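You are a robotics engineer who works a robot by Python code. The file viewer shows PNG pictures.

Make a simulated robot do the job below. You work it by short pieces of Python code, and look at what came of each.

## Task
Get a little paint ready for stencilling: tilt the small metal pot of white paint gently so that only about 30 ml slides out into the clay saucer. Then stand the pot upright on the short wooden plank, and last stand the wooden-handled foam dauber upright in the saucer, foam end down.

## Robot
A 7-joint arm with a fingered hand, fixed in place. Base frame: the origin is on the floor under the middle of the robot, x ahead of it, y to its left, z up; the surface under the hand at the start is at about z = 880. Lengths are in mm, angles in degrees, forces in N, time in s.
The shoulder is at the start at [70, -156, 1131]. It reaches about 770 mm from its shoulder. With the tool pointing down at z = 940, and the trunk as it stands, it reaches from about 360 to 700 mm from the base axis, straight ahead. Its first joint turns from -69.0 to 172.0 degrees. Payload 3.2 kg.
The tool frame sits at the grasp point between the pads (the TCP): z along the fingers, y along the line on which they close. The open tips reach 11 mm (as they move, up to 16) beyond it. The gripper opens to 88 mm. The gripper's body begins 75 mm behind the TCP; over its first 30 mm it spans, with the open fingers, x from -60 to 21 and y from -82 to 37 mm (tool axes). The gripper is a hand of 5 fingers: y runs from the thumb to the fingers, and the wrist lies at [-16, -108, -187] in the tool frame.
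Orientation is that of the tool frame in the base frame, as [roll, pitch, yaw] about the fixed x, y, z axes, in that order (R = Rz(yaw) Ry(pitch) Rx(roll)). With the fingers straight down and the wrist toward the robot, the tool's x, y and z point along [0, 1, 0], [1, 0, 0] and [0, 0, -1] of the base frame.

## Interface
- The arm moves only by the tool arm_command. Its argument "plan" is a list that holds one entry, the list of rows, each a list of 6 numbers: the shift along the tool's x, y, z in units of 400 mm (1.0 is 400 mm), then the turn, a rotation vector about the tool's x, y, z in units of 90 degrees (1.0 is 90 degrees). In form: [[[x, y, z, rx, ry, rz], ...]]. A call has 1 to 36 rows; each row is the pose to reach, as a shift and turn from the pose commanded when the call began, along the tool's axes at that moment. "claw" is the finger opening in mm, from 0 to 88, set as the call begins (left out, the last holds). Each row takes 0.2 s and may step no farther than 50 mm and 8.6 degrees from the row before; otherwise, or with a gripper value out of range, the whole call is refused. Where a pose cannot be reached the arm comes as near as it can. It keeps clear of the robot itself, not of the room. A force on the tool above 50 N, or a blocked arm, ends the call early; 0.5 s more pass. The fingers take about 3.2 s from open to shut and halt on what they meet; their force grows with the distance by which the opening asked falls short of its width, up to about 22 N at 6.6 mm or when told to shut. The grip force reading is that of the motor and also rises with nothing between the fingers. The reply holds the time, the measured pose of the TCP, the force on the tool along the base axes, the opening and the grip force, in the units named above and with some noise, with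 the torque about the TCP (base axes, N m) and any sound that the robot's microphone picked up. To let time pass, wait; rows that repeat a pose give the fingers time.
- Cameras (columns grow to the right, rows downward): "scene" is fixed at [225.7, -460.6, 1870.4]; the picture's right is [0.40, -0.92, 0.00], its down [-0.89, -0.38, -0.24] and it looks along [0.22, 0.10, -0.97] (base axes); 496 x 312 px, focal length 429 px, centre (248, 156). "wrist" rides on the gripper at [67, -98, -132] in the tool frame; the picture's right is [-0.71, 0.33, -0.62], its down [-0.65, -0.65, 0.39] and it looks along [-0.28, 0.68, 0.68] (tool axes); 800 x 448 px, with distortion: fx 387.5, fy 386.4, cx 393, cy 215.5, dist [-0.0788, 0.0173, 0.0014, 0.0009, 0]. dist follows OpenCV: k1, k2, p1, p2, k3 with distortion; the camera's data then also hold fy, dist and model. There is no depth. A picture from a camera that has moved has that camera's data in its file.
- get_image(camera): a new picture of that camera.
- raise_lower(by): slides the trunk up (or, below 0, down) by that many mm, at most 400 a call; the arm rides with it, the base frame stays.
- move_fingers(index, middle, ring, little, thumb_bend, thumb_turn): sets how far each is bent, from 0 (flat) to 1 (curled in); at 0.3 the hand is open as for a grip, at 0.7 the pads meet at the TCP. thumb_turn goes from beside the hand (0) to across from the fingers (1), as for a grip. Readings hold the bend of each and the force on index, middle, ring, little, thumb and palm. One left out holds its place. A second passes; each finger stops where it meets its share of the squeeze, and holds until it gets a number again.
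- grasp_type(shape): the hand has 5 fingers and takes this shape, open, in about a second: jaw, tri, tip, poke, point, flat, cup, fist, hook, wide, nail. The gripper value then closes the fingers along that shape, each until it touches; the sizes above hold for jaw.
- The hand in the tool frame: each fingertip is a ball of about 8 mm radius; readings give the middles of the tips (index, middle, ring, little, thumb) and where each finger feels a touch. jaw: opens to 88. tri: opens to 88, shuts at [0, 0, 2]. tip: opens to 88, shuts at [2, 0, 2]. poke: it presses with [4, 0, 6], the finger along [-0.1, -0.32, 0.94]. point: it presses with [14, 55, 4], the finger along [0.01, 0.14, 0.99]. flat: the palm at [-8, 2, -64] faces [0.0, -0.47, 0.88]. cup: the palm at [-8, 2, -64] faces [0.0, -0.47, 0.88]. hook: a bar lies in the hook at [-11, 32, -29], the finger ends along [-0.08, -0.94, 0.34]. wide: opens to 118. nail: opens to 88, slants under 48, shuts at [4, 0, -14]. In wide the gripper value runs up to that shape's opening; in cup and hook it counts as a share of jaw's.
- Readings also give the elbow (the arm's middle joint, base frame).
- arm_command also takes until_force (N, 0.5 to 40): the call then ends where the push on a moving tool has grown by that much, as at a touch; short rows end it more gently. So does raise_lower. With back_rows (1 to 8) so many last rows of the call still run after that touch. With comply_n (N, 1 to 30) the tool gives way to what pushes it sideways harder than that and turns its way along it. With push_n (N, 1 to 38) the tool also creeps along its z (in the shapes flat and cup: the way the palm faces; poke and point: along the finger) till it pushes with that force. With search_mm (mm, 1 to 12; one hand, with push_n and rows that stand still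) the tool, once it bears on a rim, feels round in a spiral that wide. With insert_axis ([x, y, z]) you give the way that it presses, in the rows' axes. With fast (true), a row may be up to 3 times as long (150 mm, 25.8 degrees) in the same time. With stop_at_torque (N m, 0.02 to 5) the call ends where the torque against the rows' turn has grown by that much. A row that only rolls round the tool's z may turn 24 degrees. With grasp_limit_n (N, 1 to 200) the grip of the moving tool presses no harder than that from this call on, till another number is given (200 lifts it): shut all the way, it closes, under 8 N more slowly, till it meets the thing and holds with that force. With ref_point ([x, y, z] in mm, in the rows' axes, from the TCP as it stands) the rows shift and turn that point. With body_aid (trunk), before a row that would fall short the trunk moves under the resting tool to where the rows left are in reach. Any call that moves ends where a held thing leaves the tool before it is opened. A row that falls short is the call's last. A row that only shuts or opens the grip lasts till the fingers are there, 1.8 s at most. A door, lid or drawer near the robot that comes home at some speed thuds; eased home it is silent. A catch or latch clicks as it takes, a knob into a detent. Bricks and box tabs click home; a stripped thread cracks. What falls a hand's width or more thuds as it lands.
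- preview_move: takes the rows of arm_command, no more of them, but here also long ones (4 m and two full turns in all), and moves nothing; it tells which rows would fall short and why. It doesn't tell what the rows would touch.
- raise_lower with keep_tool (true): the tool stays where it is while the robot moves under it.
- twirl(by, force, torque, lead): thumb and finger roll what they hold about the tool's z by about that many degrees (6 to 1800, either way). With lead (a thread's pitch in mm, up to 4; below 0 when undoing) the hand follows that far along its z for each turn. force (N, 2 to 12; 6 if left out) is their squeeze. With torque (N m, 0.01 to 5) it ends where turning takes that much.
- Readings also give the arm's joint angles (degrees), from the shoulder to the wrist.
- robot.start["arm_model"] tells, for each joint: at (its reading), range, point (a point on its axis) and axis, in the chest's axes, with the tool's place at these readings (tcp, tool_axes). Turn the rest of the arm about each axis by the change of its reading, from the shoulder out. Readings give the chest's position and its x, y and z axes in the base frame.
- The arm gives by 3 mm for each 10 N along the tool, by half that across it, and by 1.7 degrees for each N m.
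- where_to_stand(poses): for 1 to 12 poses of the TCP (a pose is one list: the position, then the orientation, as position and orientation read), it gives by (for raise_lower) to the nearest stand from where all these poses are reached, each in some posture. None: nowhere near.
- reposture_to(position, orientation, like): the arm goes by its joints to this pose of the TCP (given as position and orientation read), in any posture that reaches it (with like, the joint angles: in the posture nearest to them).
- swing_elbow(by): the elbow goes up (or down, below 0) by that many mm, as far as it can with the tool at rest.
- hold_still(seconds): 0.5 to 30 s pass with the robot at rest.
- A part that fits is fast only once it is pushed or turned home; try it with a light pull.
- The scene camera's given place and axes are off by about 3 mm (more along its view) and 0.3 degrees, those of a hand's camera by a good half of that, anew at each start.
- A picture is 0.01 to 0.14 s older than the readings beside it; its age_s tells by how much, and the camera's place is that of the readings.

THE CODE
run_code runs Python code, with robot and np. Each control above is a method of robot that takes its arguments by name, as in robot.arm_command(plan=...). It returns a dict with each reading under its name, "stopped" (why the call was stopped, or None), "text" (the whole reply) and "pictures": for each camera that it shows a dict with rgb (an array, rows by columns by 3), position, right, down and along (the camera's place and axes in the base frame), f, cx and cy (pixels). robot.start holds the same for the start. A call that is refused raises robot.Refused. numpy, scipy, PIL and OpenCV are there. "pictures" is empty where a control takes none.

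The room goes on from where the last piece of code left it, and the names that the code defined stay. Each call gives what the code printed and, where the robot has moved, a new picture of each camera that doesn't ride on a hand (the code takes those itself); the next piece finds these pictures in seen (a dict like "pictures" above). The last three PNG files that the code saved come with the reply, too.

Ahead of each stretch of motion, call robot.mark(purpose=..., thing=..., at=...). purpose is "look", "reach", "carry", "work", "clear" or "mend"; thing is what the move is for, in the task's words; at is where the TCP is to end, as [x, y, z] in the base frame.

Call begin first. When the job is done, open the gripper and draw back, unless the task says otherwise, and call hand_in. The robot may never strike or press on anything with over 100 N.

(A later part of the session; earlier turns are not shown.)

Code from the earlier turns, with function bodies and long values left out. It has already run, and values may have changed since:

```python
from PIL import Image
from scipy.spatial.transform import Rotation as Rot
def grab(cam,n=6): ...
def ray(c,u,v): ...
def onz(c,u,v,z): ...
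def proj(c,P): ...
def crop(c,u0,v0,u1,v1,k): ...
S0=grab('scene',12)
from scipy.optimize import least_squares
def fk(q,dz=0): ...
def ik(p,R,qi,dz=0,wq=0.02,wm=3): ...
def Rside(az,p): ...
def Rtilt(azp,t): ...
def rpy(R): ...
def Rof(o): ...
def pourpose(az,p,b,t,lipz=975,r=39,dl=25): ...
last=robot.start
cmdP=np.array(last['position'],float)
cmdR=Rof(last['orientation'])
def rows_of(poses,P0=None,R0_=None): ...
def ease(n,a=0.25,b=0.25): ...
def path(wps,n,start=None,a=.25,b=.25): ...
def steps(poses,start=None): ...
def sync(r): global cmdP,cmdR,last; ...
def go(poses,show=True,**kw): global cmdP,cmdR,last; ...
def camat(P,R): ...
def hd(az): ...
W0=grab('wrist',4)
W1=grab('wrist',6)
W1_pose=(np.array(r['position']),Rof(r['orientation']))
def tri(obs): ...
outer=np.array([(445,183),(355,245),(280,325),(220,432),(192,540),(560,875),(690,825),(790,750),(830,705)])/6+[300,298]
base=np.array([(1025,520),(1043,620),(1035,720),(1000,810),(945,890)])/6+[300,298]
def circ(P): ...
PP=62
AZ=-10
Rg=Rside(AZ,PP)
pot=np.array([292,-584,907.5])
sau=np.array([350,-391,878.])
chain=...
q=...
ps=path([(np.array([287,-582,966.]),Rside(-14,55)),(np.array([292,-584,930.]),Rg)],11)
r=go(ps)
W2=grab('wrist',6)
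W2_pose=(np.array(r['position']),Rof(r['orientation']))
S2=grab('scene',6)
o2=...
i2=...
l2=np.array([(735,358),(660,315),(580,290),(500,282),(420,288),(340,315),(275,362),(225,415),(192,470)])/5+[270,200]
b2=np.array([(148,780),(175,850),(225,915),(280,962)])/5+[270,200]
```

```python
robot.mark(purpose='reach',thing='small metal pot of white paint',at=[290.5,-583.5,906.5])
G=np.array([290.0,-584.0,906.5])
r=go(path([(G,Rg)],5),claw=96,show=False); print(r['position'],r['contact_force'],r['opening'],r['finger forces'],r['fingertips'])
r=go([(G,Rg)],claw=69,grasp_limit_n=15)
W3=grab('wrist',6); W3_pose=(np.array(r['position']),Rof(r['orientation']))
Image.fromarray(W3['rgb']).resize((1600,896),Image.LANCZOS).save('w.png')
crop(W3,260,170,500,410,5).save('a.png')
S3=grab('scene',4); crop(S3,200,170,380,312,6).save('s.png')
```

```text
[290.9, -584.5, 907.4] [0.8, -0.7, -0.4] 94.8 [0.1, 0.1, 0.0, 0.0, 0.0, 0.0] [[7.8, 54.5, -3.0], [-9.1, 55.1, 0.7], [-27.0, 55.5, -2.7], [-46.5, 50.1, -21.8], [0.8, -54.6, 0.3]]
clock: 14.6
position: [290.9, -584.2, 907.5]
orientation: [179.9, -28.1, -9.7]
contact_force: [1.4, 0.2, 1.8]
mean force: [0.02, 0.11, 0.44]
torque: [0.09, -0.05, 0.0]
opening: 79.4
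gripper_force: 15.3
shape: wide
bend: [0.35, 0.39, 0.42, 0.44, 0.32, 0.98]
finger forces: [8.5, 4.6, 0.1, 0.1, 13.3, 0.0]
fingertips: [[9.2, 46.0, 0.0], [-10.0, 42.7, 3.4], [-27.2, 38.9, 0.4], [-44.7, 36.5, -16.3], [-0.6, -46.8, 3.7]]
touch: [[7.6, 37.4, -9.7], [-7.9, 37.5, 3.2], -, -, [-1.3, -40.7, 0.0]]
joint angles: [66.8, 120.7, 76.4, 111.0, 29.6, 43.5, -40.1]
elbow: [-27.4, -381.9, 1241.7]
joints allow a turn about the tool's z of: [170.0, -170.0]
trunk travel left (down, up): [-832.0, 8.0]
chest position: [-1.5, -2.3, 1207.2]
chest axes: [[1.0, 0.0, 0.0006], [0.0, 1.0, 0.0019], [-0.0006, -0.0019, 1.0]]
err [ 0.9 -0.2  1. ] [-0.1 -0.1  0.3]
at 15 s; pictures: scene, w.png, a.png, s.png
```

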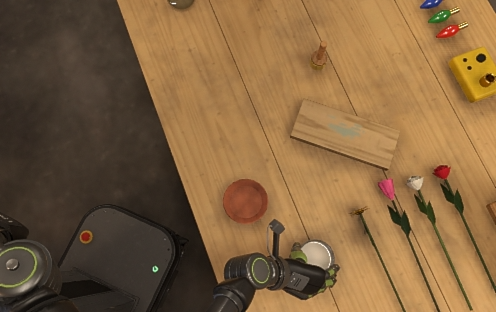

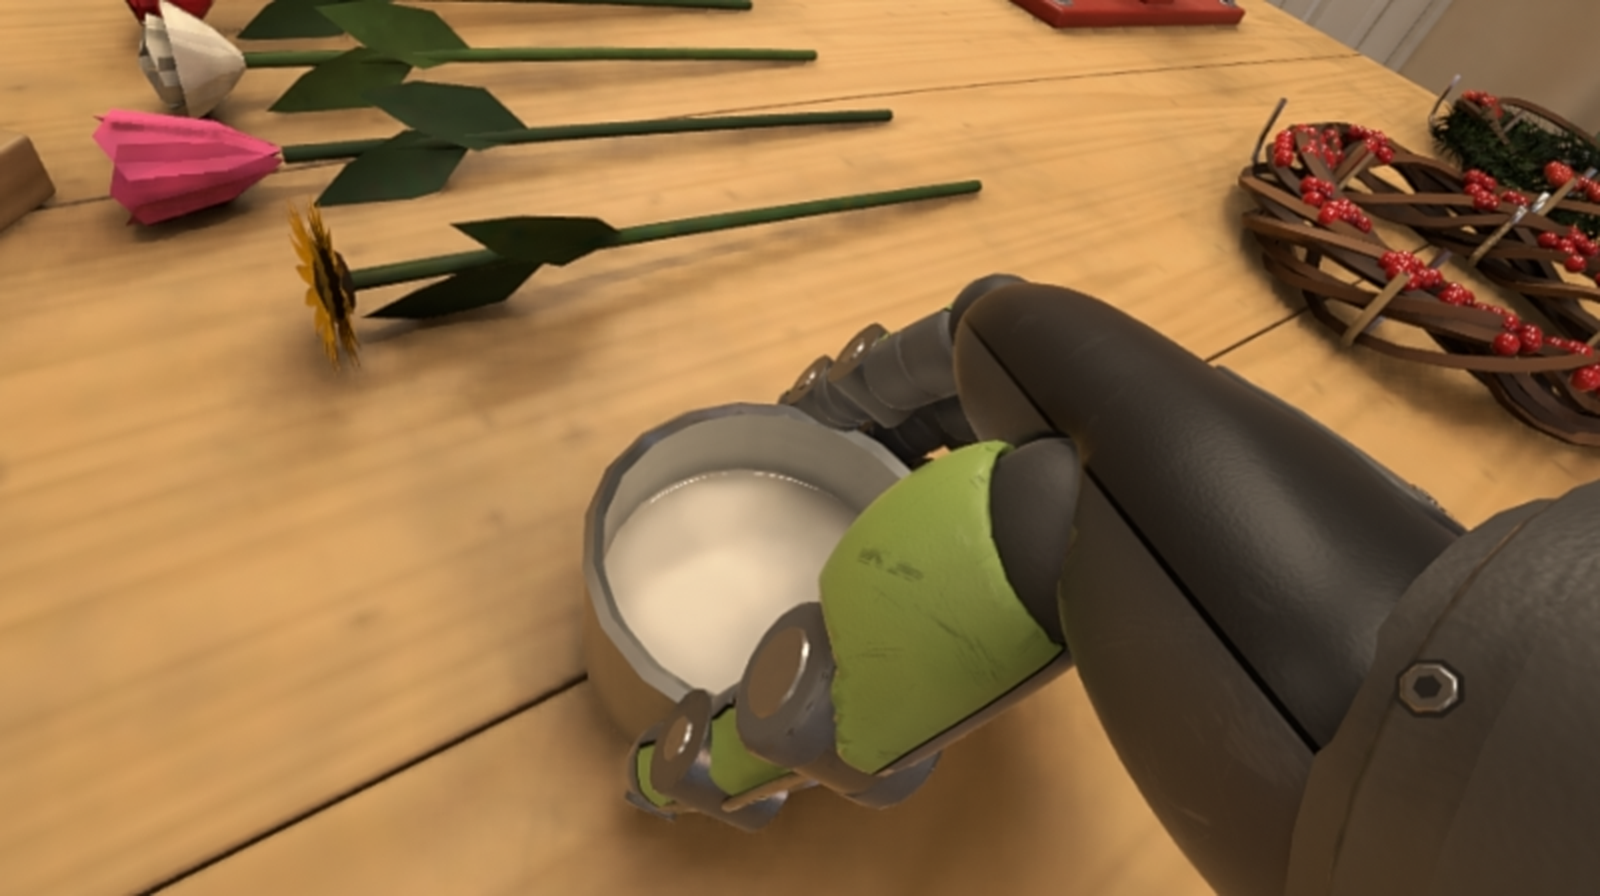

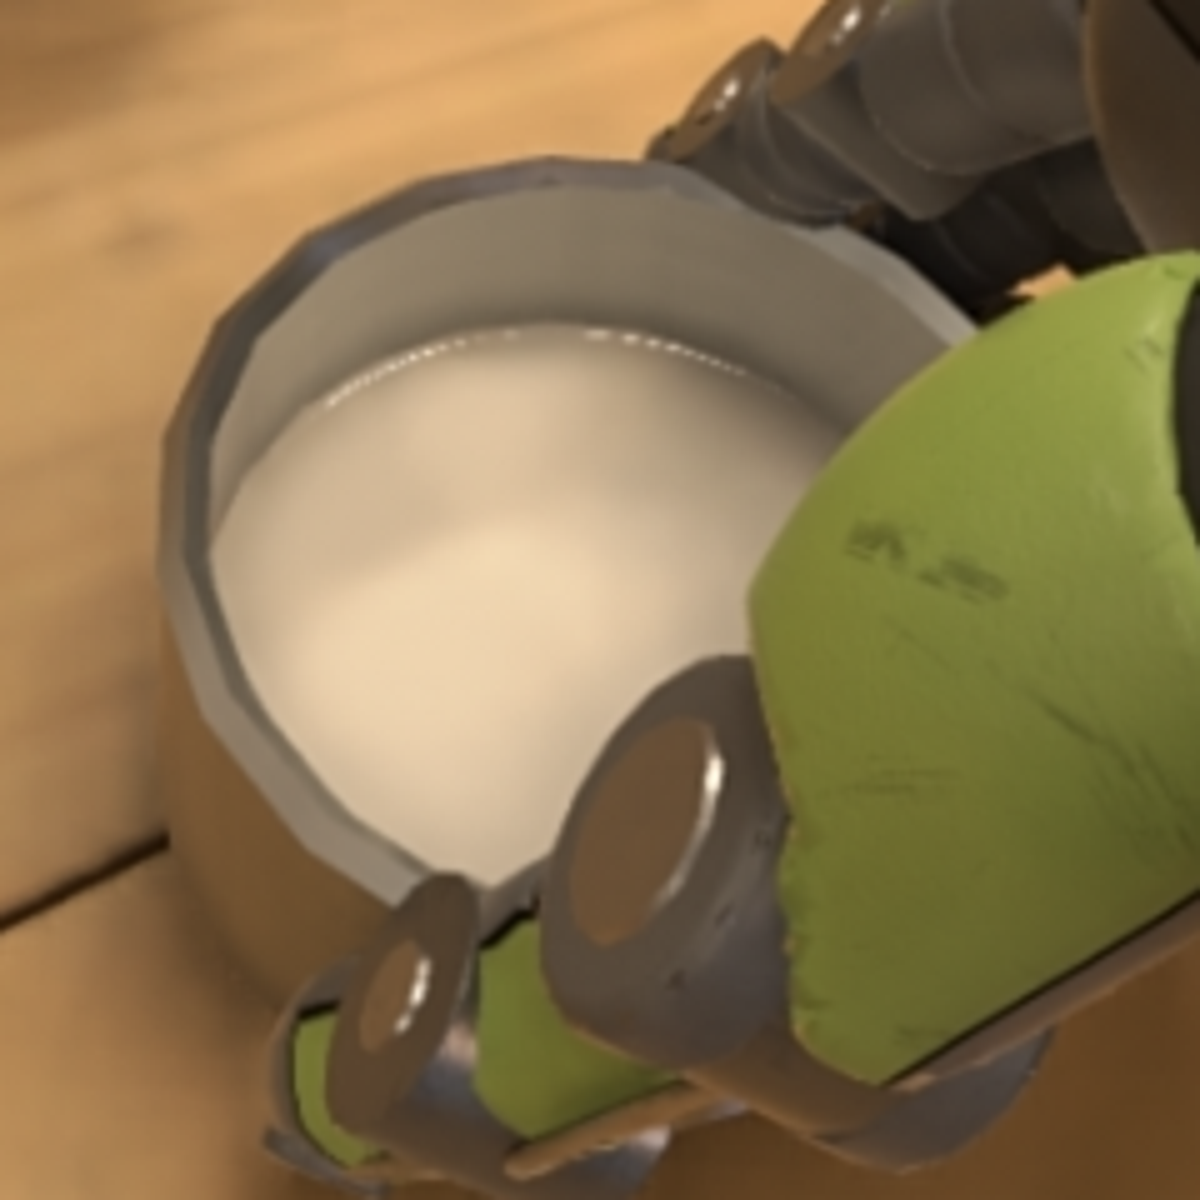

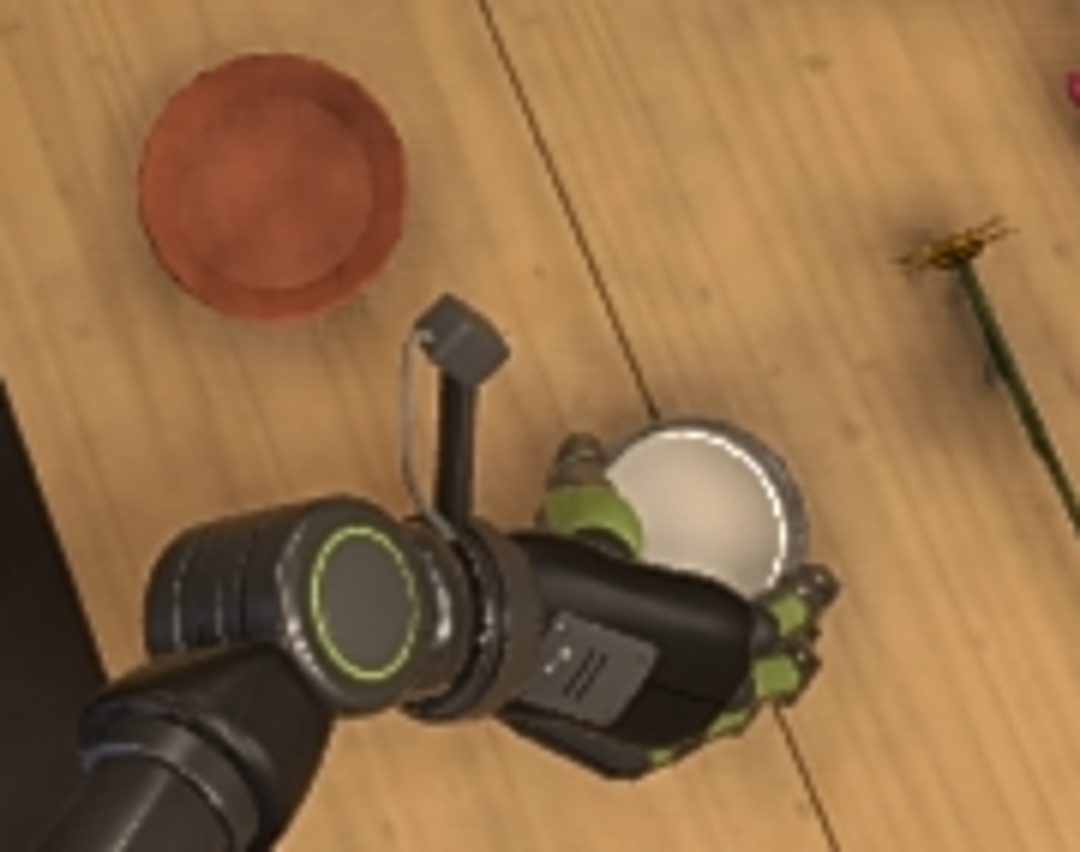

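```python
o3=np.array([(980,325),(905,255),(672,167),(550,155),(425,175),(308,230),(215,318),(163,440),(160,577),(203,718),(300,845)])/5+[260,170]
i3=np.array([(950,345),(880,280),(775,228),(660,197),(550,185),(440,205),(335,255),(252,337),(210,445),(208,568),(248,697),(335,808),(430,870)])/5+[260,170]
l3=np.array([(845,430),(780,385),(700,345),(620,326),(545,320),(470,328),(400,350),(330,392),(265,455),(220,530)])/5+[260,170]
for z in (919,921): print(z,circ(np.array([onz(W3,u,v,z) for u,v in o3])),circ(np.array([onz(W3,u,v,z) for u,v in i3]))[:2])
for z in (895,898,901): print('liq',z,circ(np.array([onz(W3,u,v,z) for u,v in l3])))
srim=np.array([(485,125),(845,485),(485,848),(128,485),(740,232),(740,742),(232,738),(235,235)])/16+[215,171]
sfl=np.array([(490,238),(752,500),(490,755),(235,500),(675,315),(675,682)])/16+[215,171]
print('saucer',circ(np.array([onz(S0,u,v,898) for u,v in srim])),circ(np.array([onz(S0,u,v,884) for u,v in sfl])))
sau=np.array([350,-391,879.])
AZP=40
def pp(t,lipz): return pourpose(AZP,PP,0,t,lipz=lipz,r=40,dl=13)
P1,R1=pp(15,958)
robot.mark(purpose='carry',thing='small metal pot of white paint',at=[float(v) for v in P1])
wps=[(G+[1,4,28],Rside(-9,PP)),(np.array([300,-520,950.]),Rside(12,PP+1)),(P1,R1)]
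ps=path(wps,18); print(steps(ps))
r=go(ps)
W4=grab('wrist',6); W4_pose=(np.array(r['position']),Rof(r['orientation']))
Image.fromarray(W4['rgb']).resize((1600,896),Image.LANCZOS).save('w.png')
crop(W4,260,170,500,410,5).save('a.png')
S4=grab('scene',4); crop(S4,160,140,340,282,6).save('s.png')
```

```text
919 (array([ 291. , -582.5]), np.float64(41.9), array([-0.2,  0.6, -0.5, -0.1,  0.1,  0.1,  0.3, -0.1, -0.3,  0. ,  0.1])) (array([ 291.6, -582.5]), np.float64(37.5))
921 (array([ 291.2, -581.1]), np.float64(41.3), array([-0.2,  0.6, -0.5, -0.1,  0.1,  0.1,  0.3, -0.1, -0.3,  0. ,  0.1])) (array([ 291.8, -581.1]), np.float64(37.0))
liq 895 (array([ 291.1, -584.7]), np.float64(37.6), array([ 0. , -0.2,  0.2, -0. ,  0.1,  0.1,  0. , -0.2, -0.1,  0.2]))
liq 898 (array([ 291.3, -582.9]), np.float64(36.9), array([ 0. , -0.2,  0.2, -0. ,  0.1,  0.1,  0. , -0.2, -0.1,  0.2]))
liq 901 (array([ 291.6, -581.1]), np.float64(36.2), array([ 0. , -0.2,  0.1, -0. ,  0.1,  0.1,  0. , -0.2, -0.1,  0.2]))
saucer (array([ 351.5, -400.2]), np.float64(51.3), array([ 0.5, -0.3,  0.4, -0.1, -0.1,  0. , -0.2, -0.3])) (array([ 352. , -400.8]), np.float64(37.4), array([ 0.2, -0. , -0. , -0.1, -0.2,  0.1]))
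(np.float64(15.393755409459187), np.float64(5.316029574446662))
clock: 18.7
position: [312.2, -422.4, 955.9]
orientation: [-179.9, -13.1, 40.1]
contact_force: [0.2, -1.0, -1.1]
torque: [0.0, -0.01, -0.02]
opening: 78.0
gripper_force: 15.1
shape: wide
bend: [0.35, 0.38, 0.42, 0.44, 0.32, 0.98]
finger forces: [7.7, 5.2, 0.0, 0.1, 11.9, 0.0]
fingertips: [[8.9, 44.9, 0.5], [-10.2, 42.1, 4.1], [-27.2, 38.9, 0.4], [-45.0, 37.6, -15.8], [-0.6, -46.2, 4.0]]
touch: [[7.2, 37.8, -6.1], [-9.5, 37.3, 5.2], -, -, [-1.6, -41.5, 1.8]]
joint angles: [41.6, 136.2, 100.8, 135.7, 43.3, 24.9, -80.1]
elbow: [-34.4, -347.6, 1332.2]
joints allow a turn about the tool's z of: [350.0, -210.0]
trunk travel left (down, up): [-832.0, 8.0]
chest position: [-0.5, -2.8, 1206.6]
chest axes: [[1.0, 0.0, 0.0002], [0.0, 1.0, 0.0021], [-0.0002, -0.0021, 1.0]]
err [0.5 0.7 0.1] [ 0.1 -0.   0.1]
at 19 s; pictures: scene, w.png, a.png, s.png
```

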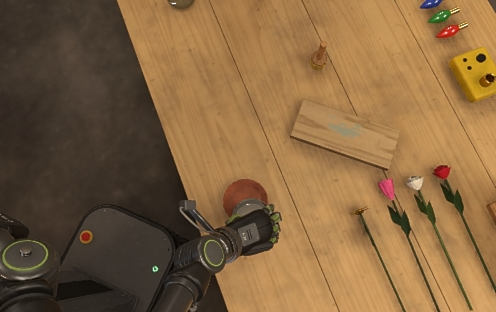

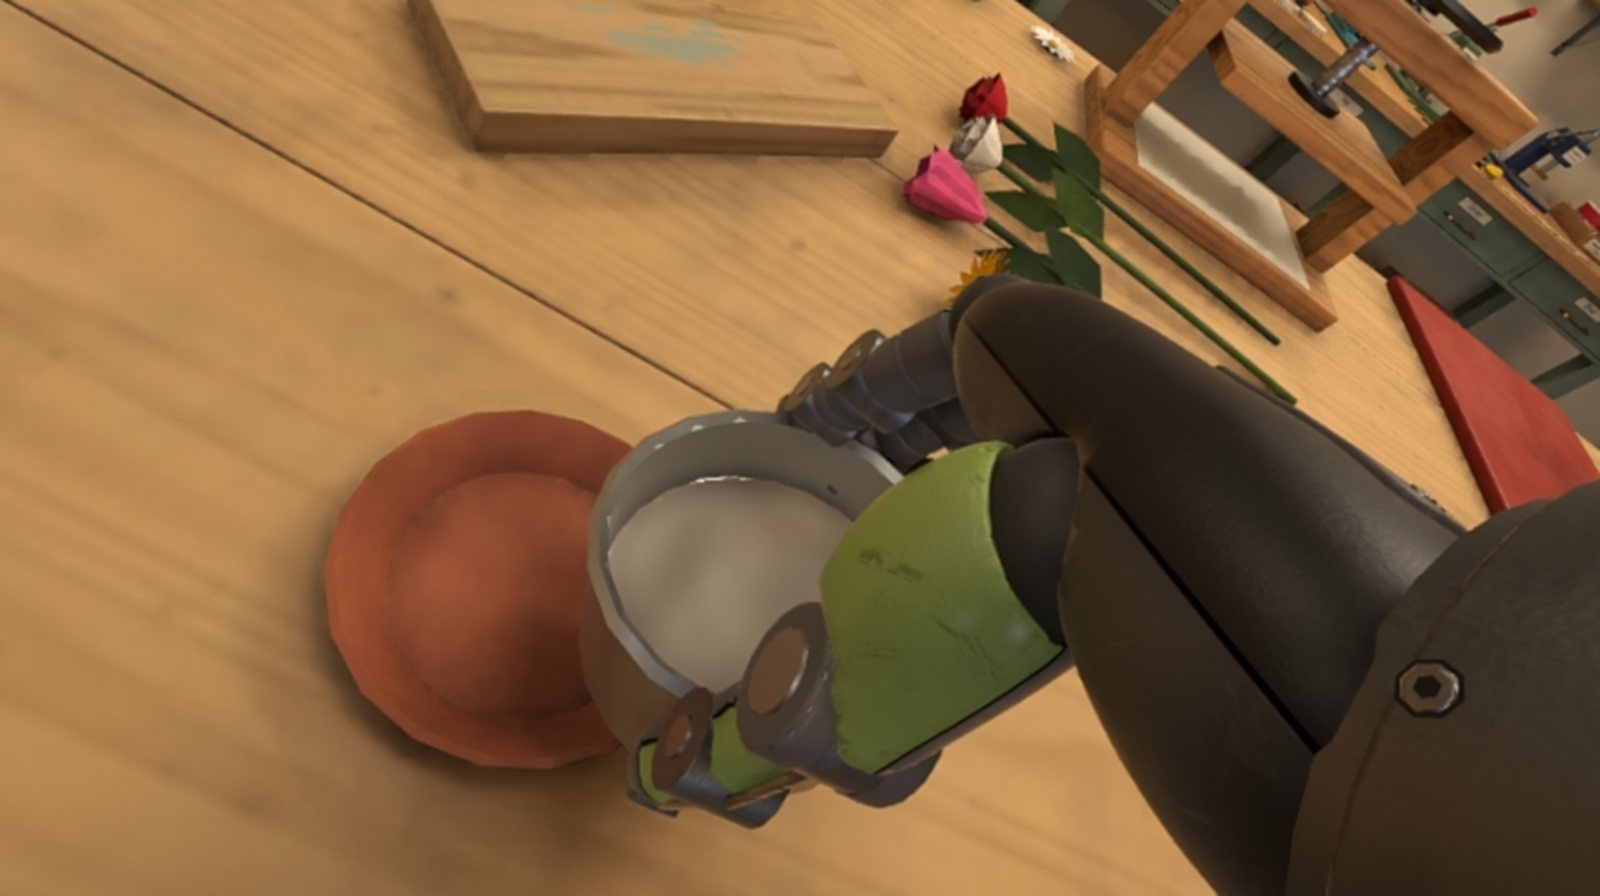

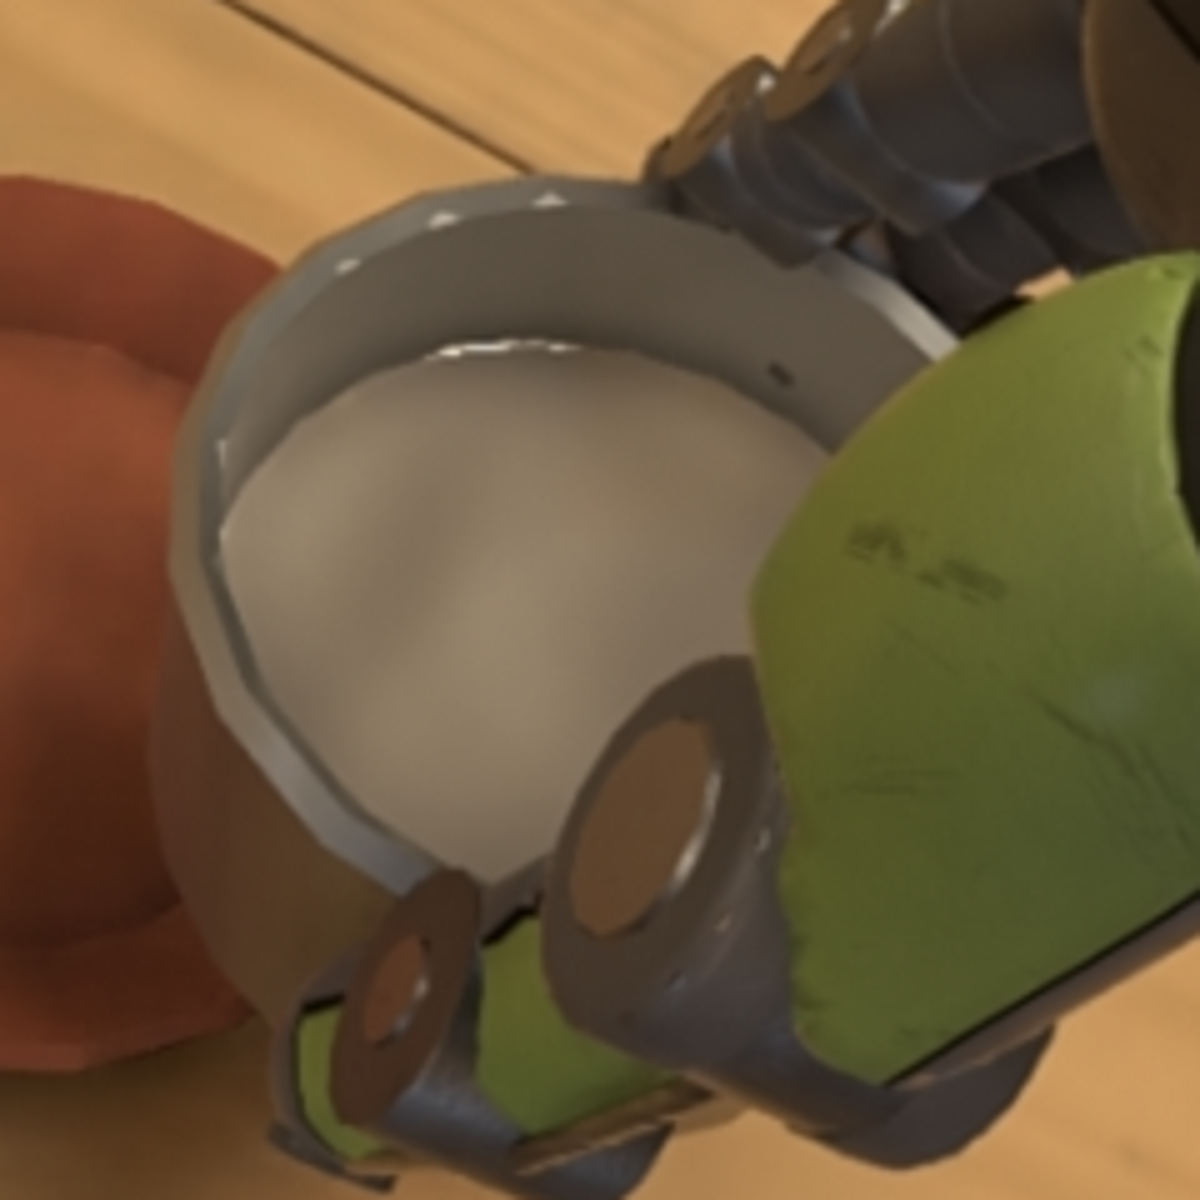

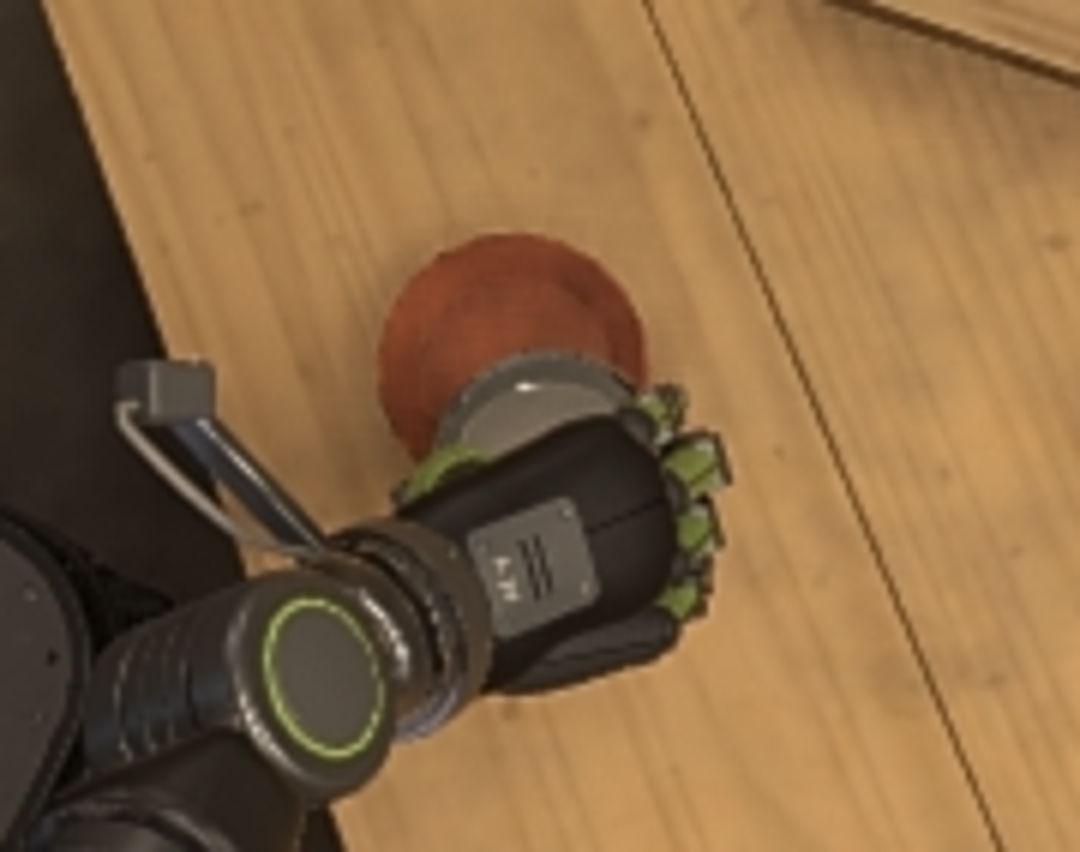

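```python
crop(W4,150,195,350,395,6).save('b.png')
# polygon vertices, index k going round
V3o={0:(672,167),1:(550,155),2:(425,175),3:(308,230),4:(215,318),5:(163,440),6:(160,577),7:(203,718),8:(300,845),-2:(905,255)}
V3i={-1:(775,228),0:(660,197),1:(550,185),2:(440,205),3:(335,255),4:(252,337),5:(210,445),6:(208,568),7:(248,697),8:(335,808)}
V4o={1:(545,174),2:(422,191),3:(313,240),4:(226,324),5:(175,438),6:(170,570),7:(215,708),8:(312,835)}
V4i={1:(548,205),2:(440,221),3:(343,268),4:(265,343),5:(221,444),6:(220,563),7:(260,687),8:(345,798),-2:(870,305),-1:(765,250)}
def toolcam(c,pose):
    P,R=pose; d=dict(c); d['position']=R.T@(c['position']-P)
    for k in('right','down','along'): d[k]=R.T@c[k]
    return d
for c,p in ((W1,W1_pose),(W2,W2_pose),(W3,W3_pose),(W4,W4_pose)):
    t=toolcam(c,p); print(t['position'],np.round(t['along'],4).tolist())
def verts(ks,r,ph): 
    a=np.radians(ph+22.5*np.array(ks)); return np.c_[r*np.cos(a),r*np.sin(a),np.zeros(len(a))]
def fitpose(c,Vo,Vi,x0,fixR=False,Ro=41.5,Ri=37.2):
    def f(x):
        R=Rot.from_rotvec([x[3],x[4],0]).as_matrix()
        e=[(proj(c,verts(list(V),rr,x[5])@R.T+x[:3])-(np.array(list(V.values()))/5+[260,170])).ravel() for V,rr in((Vo,Ro),(Vi,Ri))]
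        return np.r_[e[0],e[1],(1e4 if fixR else 0)*x[3:5]]
    s=least_squares(f,x0); return s.x,np.sqrt(np.mean(s.fun**2))
for fx in (False,True):
    x,e=fitpose(W3,V3o,V3i,[291,-582,920,0,0,-85],fx); print(x[:3],np.degrees(x[3:5]),x[5],e)
x,e=fitpose(W4,V4o,V4i,[315,-420,968,-.1,.1,-35]); print(x[:3],np.degrees(x[3:5]),x[5],e)
n=Rot.from_rotvec([x[3],x[4],0]).as_matrix()[:,2]; print('tilt',np.degrees(np.arccos(n[2])),'dir',np.degrees(np.arctan2(n[1],n[0])))
```

```text
[  66.8  -97.8 -130.7] [-0.2778, 0.68, 0.6786]
[  65.   -97.5 -131.5] [-0.2796, 0.6807, 0.6771]
[  66.8  -98.  -132.4] [-0.2789, 0.6807, 0.6775]
[  66.   -96.9 -131.3] [-0.2801, 0.6795, 0.6782]
[ 303.6 -606.4  889. ] [-11.3  23.6] -107.0949464445831 3.2616214480609385
[ 299.8 -600.3  897.4] [-0.  0.] -99.47833155087534 6.285111536272043
[ 334.2 -435.6  926.8] [-31.7  16.3] -54.84383992432824 3.182993094337122
tilt 35.69647340307924 dir 62.751889745413806
at 19 s; pictures: b.png
```

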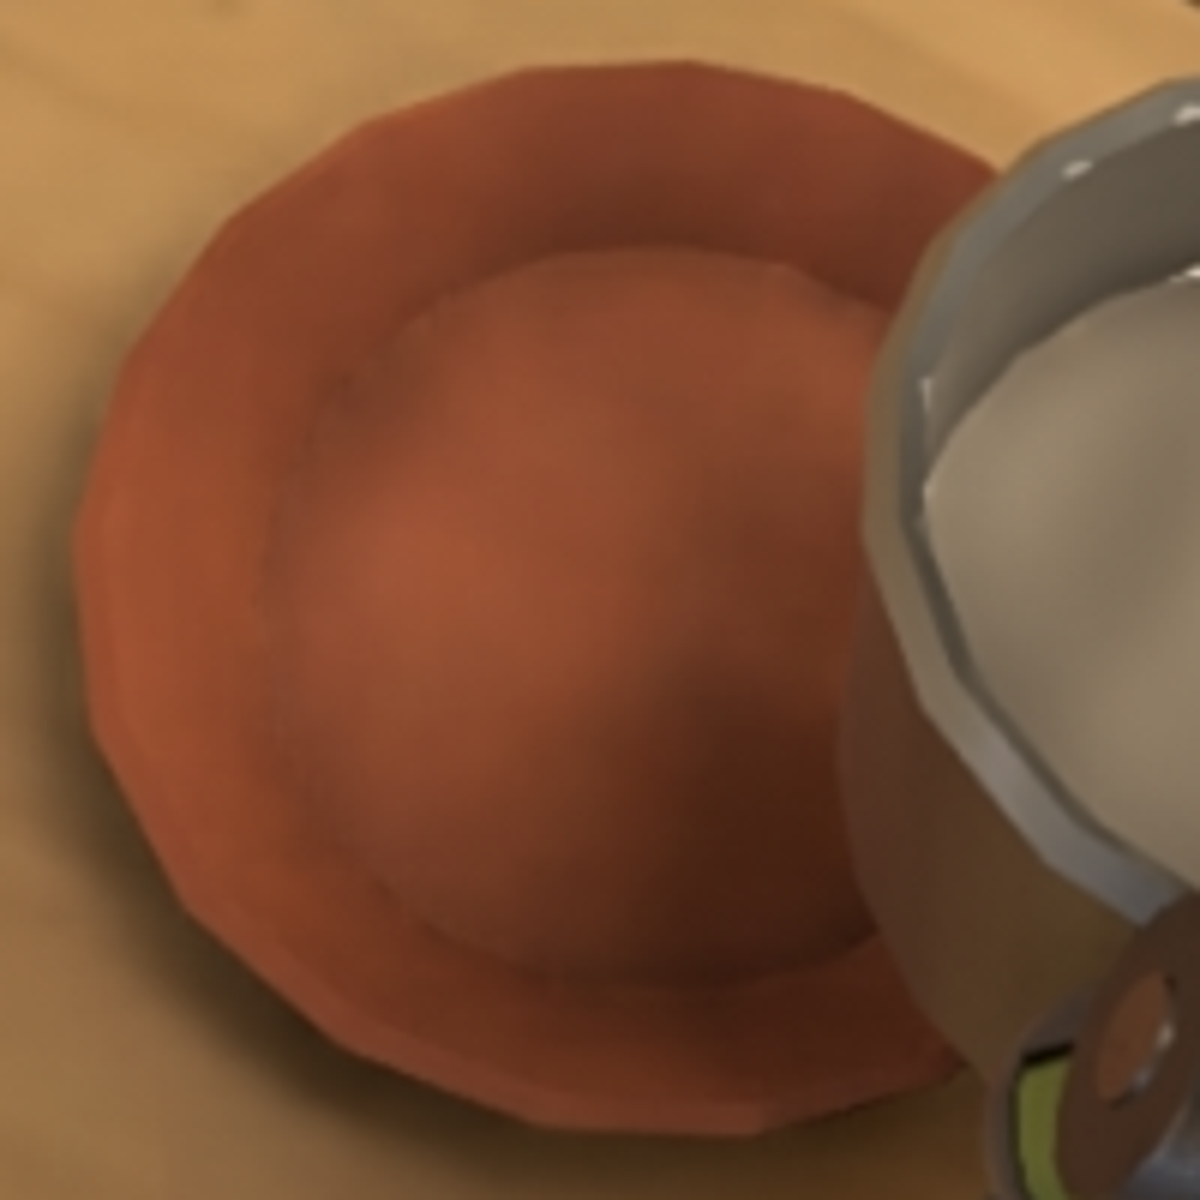

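```python
def grab(cam,n=6):
    ims=[robot.get_image(camera=cam)['pictures'][cam] for i in range(n)]
    c=dict(ims[-1]); c['rgb']=np.mean([i['rgb'].astype(float) for i in ims],0).round().astype(np.uint8)
    for k in ('position','right','down','along'): c[k]=np.mean([i[k] for i in ims],0)
    c['sd']=np.std([i['position'] for i in ims],0)
    return c
W4b=grab('wrist',10); print(W4b['sd'],W4b['position'],W4['position'],np.abs(W4b['rgb'].astype(int)-W4['rgb']).mean())
def verts(ks,r,ph): 
    a=np.radians(ph+18*np.array(ks)); return np.c_[r*np.cos(a),r*np.sin(a),np.zeros(len(a))]
for fx in (False,True):
    x,e=fitpose(W3,V3o,V3i,[291,-582,920,0,0,-85],fx); print(x[:3],np.degrees(x[3:5]),x[5],e)
x,e=fitpose(W4,V4o,V4i,[315,-420,968,-.1,.1,-35]); print(x[:3],np.degrees(x[3:5]),x[5],e); x4=x
n=Rot.from_rotvec([x[3],x[4],0]).as_matrix()[:,2]; print('tilt',np.degrees(np.arccos(n[2])),'dir',np.degrees(np.arctan2(n[1],n[0])))
so=np.array([(845,92),(690,60),(522,68),(362,123),(225,220),(122,362),(74,540),(90,730),(182,905),(340,1047),(540,1128),(755,1135),(945,1085)])/6+[150,195]
sf=np.array([(890,315),(790,267),(670,247),(555,252),(440,298),(345,375),(285,490),(258,610),(285,750),(385,885),(480,960),(640,990),(790,968),(870,935)])/6+[150,195]
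for z in (892,896,900,904): print('rim',z,circ(np.array([onz(W4,u,v,z) for u,v in so])))
for z in (880,884,888): print('floor',z,circ(np.array([onz(W4,u,v,z) for u,v in sf])))
print('plank top',tri([(W1,40+668/8,388+187/8),(W2,66/2,197/2),(W4,897/2,130/2)]),'bot',tri([(W1,40+798/8,388+275/8),(W2,91/2,247/2),(W4,880/2,157/2)]))
for nm,(u,v),z in (('near left top',(484,111),898),('near left bot',(475,151),879),('near right top',(897,130),898),('near right bot',(880,157),879)): print(nm,onz(W4,u/2,v/2,z))
print(tri([(W4,242,55.5),(S0,280+93/9,88+425/9)]),tri([(W4,237.5,75.5),(S0,280+90/9,88+448/9)]),tri([(W4,242,55.5),(W0,547,427)]))
```

```text
[0. 0. 0.] [ 276.3 -326.3 1098.9] [ 276.3 -326.3 1098.9] 3.3741964285714285
[ 291.8 -583.7  916.7] [-2.6 -0.1] -82.57935636999198 0.7772133769041984
[ 291.4 -581.8  920. ] [-0.  0.] -82.13657713610117 0.9035299240487787
[ 314.8 -423.2  959.5] [-8.1 10.2] -32.54195777990761 0.43448429945133954
tilt 13.027871466573538 dir 38.41067193573995
rim 892 (array([ 347.3, -393.5]), np.float64(53.5), array([-0.1, -0. ,  0.1,  0. ,  0.1,  0. , -0.1,  0.1, -0. , -0. , -0. , -0.2,  0.2]))
rim 896 (array([ 345.9, -392.2]), np.float64(52.5), array([-0.1, -0. ,  0.1,  0. ,  0.1,  0. , -0.1,  0.1, -0. , -0. , -0. , -0.2,  0.2]))
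rim 900 (array([ 344.5, -390.9]), np.float64(51.5), array([-0.1, -0. ,  0.1,  0. ,  0.1,  0. , -0.1,  0.1, -0. , -0. , -0. , -0.2,  0.2]))
rim 904 (array([ 343.2, -389.6]), np.float64(50.4), array([-0.1, -0. ,  0.1,  0. ,  0.1,  0. , -0.1,  0.1, -0. , -0. , -0. , -0.2,  0.2]))
floor 880 (array([ 347.2, -393. ]), np.float64(38.2), array([ 0.2,  0.1, -0.3,  0.3,  0.1,  0.1, -0.7, -0.2,  0. , -0. ,  0.9,  0.1, -0.4, -0.3]))
floor 884 (array([ 345.9, -391.8]), np.float64(37.5), array([ 0.2,  0.1, -0.3,  0.3,  0.1,  0.1, -0.6, -0.2,  0. , -0. ,  0.9,  0.1, -0.4, -0.3]))
floor 888 (array([ 344.6, -390.6]), np.float64(36.8), array([ 0.2,  0.1, -0.3,  0.3,  0.1,  0.1, -0.6, -0.2,  0. , -0. ,  0.9,  0.1, -0.4, -0.3]))
plank top (array([ 549.7, -667.7,  898.3]), [1.1, 0.8, 0.4]) bot (array([ 546.5, -665.1,  880.4]), [1.2, 0.9, 0.3])
near left top [ 533.6 -427.7  898. ]
near left bot [ 532.2 -426.9  879. ]
near right top [ 549.5 -667.5  898. ]
near right bot [ 547.7 -666.6  879. ]
(array([ 541.2, -433.2,  890.7]), [2.5, 2.5]) (array([ 542.2, -433.9,  868.7]), [3.0, 3.0]) (array([ 395.1, -377.7, 1055.6]), [41.2, 41.2])
at 19 s; pictures: none, as the robot has not moved
```

```python
l4=np.array([(830,455),(770,412),(700,375),(620,350),(510,341),(430,355),(350,388),(280,445),(232,512)])/5+[260,170]
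def level_from_wall(c,pts,C,n,r):
    out=[]
    for u,v in pts:
        d=ray(c,u,v); o=c['position']-C
        dp=d-n*(d@n); op=o-n*(o@n)
        A=dp@dp;B=2*op@dp;Cc=op@op-r*r; D=B*B-4*A*Cc
        if D<0: continue
        P=c['position']+d*(-B+np.sqrt(D))/(2*A); out.append((P[2],(P-C)@n))
    return np.array(out)
n4=Rot.from_rotvec([x4[3],x4[4],0]).as_matrix()[:,2]
print(level_from_wall(W4,l4,x4[:3],n4,37.0).T)
for fx in (False,True):
    x,e=fitpose(W3,V3o,V3i,[291,-582,920,0,0,-85],fx); print(x[2],level_from_wall(W3,l3,x[:3],Rot.from_rotvec([x[3],x[4],0]).as_matrix()[:,2],37.0).T)
V2o={0:(715,180),1:(600,143),2:(480,137),3:(365,162),4:(268,215),5:(190,300),6:(143,412),7:(140,535),8:(182,665),9:(272,785)}
V2i={0:(700,205),1:(600,173),2:(490,167),3:(385,188),4:(297,238),5:(225,315),6:(188,415),7:(185,520),8:(222,635),9:(305,745)}
sh=lambda V:{k-1:(a+50,b+150) for k,(a,b) in V.items()}
for fx in (False,True):
    x,e=fitpose(W2,sh(V2o),sh(V2i),[291,-582,920,0,0,-85],fx); print(x[:3],np.degrees(x[3:5]),e,level_from_wall(W2,l2,x[:3],Rot.from_rotvec([x[3],x[4],0]).as_matrix()[:,2],37.0).T)
def Vhold(t,r=36.9,H=36,head=0):
    s=np.linspace(-r,r,2001); w=2*np.sqrt(np.maximum(r*r-s*s,0))
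    h=np.clip(H+head/np.cos(np.radians(t))-(r-s)*np.tan(np.radians(t)),0,H)
    return np.sum(w*h)*(s[1]-s[0])/1000
for t in range(24,56,2): print(t,round(Vhold(t),1),round(Vhold(t,H=38),1),round(Vhold(t,head=2),1))
```

```text
[[941.6 939.1 936.9 934.6 932.1 930.4 929.3 928.2 928.2]
 [-21.8 -22.6 -22.8 -23.  -23.1 -23.3 -23.2 -23.7 -23.6]]
916.6554964163773 [[896.4 895.9 896.  895.6 895.6 895.4 895.2 894.4 894.1 895.3]
 [-21.7 -22.4 -22.4 -22.8 -22.8 -22.7 -22.8 -23.2 -23.  -21.4]]
920.0225216695469 [[899.1 898.9 899.4 899.1 899.2 899.2 899.  898.3 897.8 897.8]
 [-20.9 -21.1 -20.7 -20.9 -20.8 -20.8 -21.  -21.7 -22.2 -22.2]]
[ 289.5 -584.6  917.8] [0.5 0.4] 0.500070224860206 [[897.2 897.  896.7 896.5 896.9 897.2 896.4 897.  899.4]
 [-20.4 -20.5 -20.7 -20.9 -20.4 -20.2 -21.  -20.4 -18.1]]
[ 289.5 -584.9  917. ] [0. 0.] 0.5068046980265712 [[896.7 896.4 896.  895.7 896.1 896.3 895.3 895.8 898. ]
 [-20.3 -20.6 -21.  -21.3 -20.9 -20.7 -21.7 -21.2 -19. ]]
24 83.7 92.3 93.0
26 77.0 85.6 86.4
28 70.3 78.6 79.7
30 64.0 71.9 73.0
32 58.2 65.6 66.9
34 53.0 59.8 61.2
36 48.2 54.5 56.0
38 43.9 49.7 51.3
40 40.0 45.3 47.0
42 36.4 41.3 43.0
44 33.1 37.6 39.4
46 30.1 34.2 36.1
48 27.4 31.1 33.0
50 24.8 28.2 30.2
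52 22.5 25.6 27.6
54 20.3 23.1 25.2
at 19 s; pictures: none, as the robot has not moved
```

```python
W4c=grab('wrist',6)
im=Image.new('RGB',(1440,720)); im.paste(crop(W4,260,170,500,410,3),(0,0)); im.paste(crop(W4c,260,170,500,410,3),(720,0)); im.save('a.png')
print(robot.get_image(camera='wrist')['text'])
```

```text
taken
at 19 s; pictures: a.png
```

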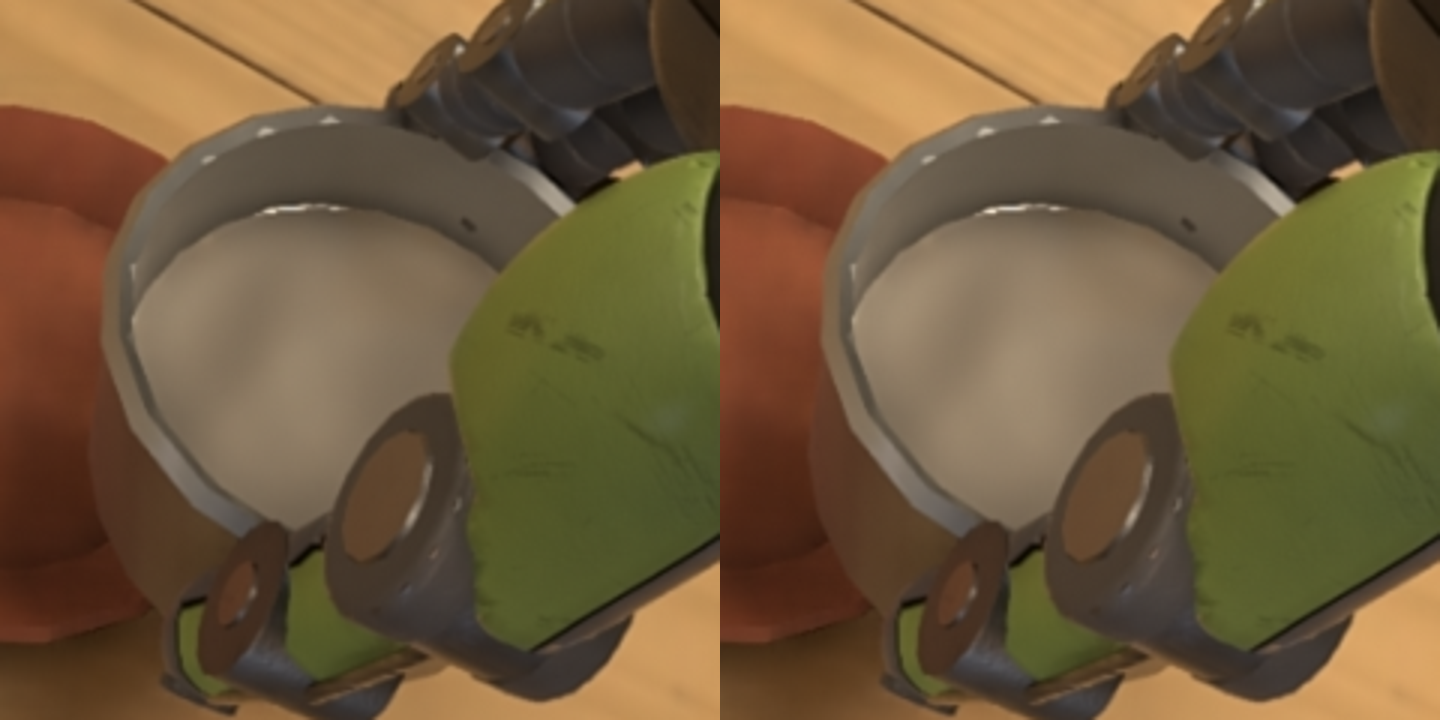

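```python
d40=hd(AZP)
# lip in the commanded tool frame
lip_now=np.array([344.7,-396.3,952.0]); LIP_T=cmdR.T@(lip_now-cmdP); 
Rbase=Rside(AZP,PP)   # hand tilt 0; the pot lags the hand by about 2.5 deg
LIPXY=np.array([341.5,-395.0])
def tp(t,z,xy=None):
    R=Rtilt(AZP,t)@Rbase; L=np.r_[LIPXY if xy is None else xy,z]
    return L-R@LIP_T,R
st=dict(t=15.,z=952.,xy=lip_now[:2].copy())
def tilt_rows(t,z,n,xy=None,a=.25,b=.25):
    xy=LIPXY if xy is None else np.array(xy,float)
    ps=[tp(st['t']+(t-st['t'])*s,st['z']+(z-st['z'])*s,st['xy']+(xy-st['xy'])*s) for s in ease(n,a,b)]
    st.update(t=t,z=z,xy=xy); return ps
robot.mark(purpose='work',thing='small metal pot of white paint',at=[float(v) for v in tp(33,944)[0]])
r=go(tilt_rows(33,944,10),show=False); print(r['clock'],r['position'],r['orientation'])
Wa=grab('wrist',1)
r=robot.hold_still(seconds=2); print(r['text'])
W5=grab('wrist',4)
im=Image.new('RGB',(1080,1380)); im.paste(crop(Wa,140,180,500,410,3),(0,0)); im.paste(crop(W5,140,180,500,410,3),(0,690)); im.save('b.png')
crop(W5,260,170,500,410,5).save('a.png')
```

```text
21.1 [311.7, -418.7, 961.7] [179.9, 4.9, 40.1]
clock: 23.2
position: [312.0, -418.6, 961.3]
orientation: [179.9, 4.9, 40.1]
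contact_force: [-0.6, -0.1, -2.8]
mean force: [0.21, 0.09, -2.11]
torque: [0.01, 0.01, 0.0]
opening: 79.0
gripper_force: 15.4
shape: wide
bend: [0.35, 0.38, 0.42, 0.44, 0.32, 0.98]
finger forces: [8.3, 5.4, 0.0, 0.0, 12.3, 0.0]
fingertips: [[8.9, 44.9, 0.5], [-8.9, 42.0, 4.3], [-27.2, 38.9, 0.4], [-45.0, 37.6, -15.8], [0.1, -47.2, 2.6]]
touch: [[6.5, 37.9, -5.2], [-7.8, 37.7, 5.1], -, -, [-1.1, -40.8, 2.1]]
joint angles: [33.3, 130.7, 116.7, 138.0, 50.0, 48.6, -86.2]
elbow: [2.3, -359.9, 1332.7]
trunk travel left (down, up): [-832.0, 8.0]
chest position: [-0.3, -2.8, 1206.6]
chest axes: [[1.0, 0.0, 0.0001], [0.0, 1.0, 0.0021], [-0.0001, -0.0021, 1.0]]
at 23 s; pictures: scene, b.png, a.png
```

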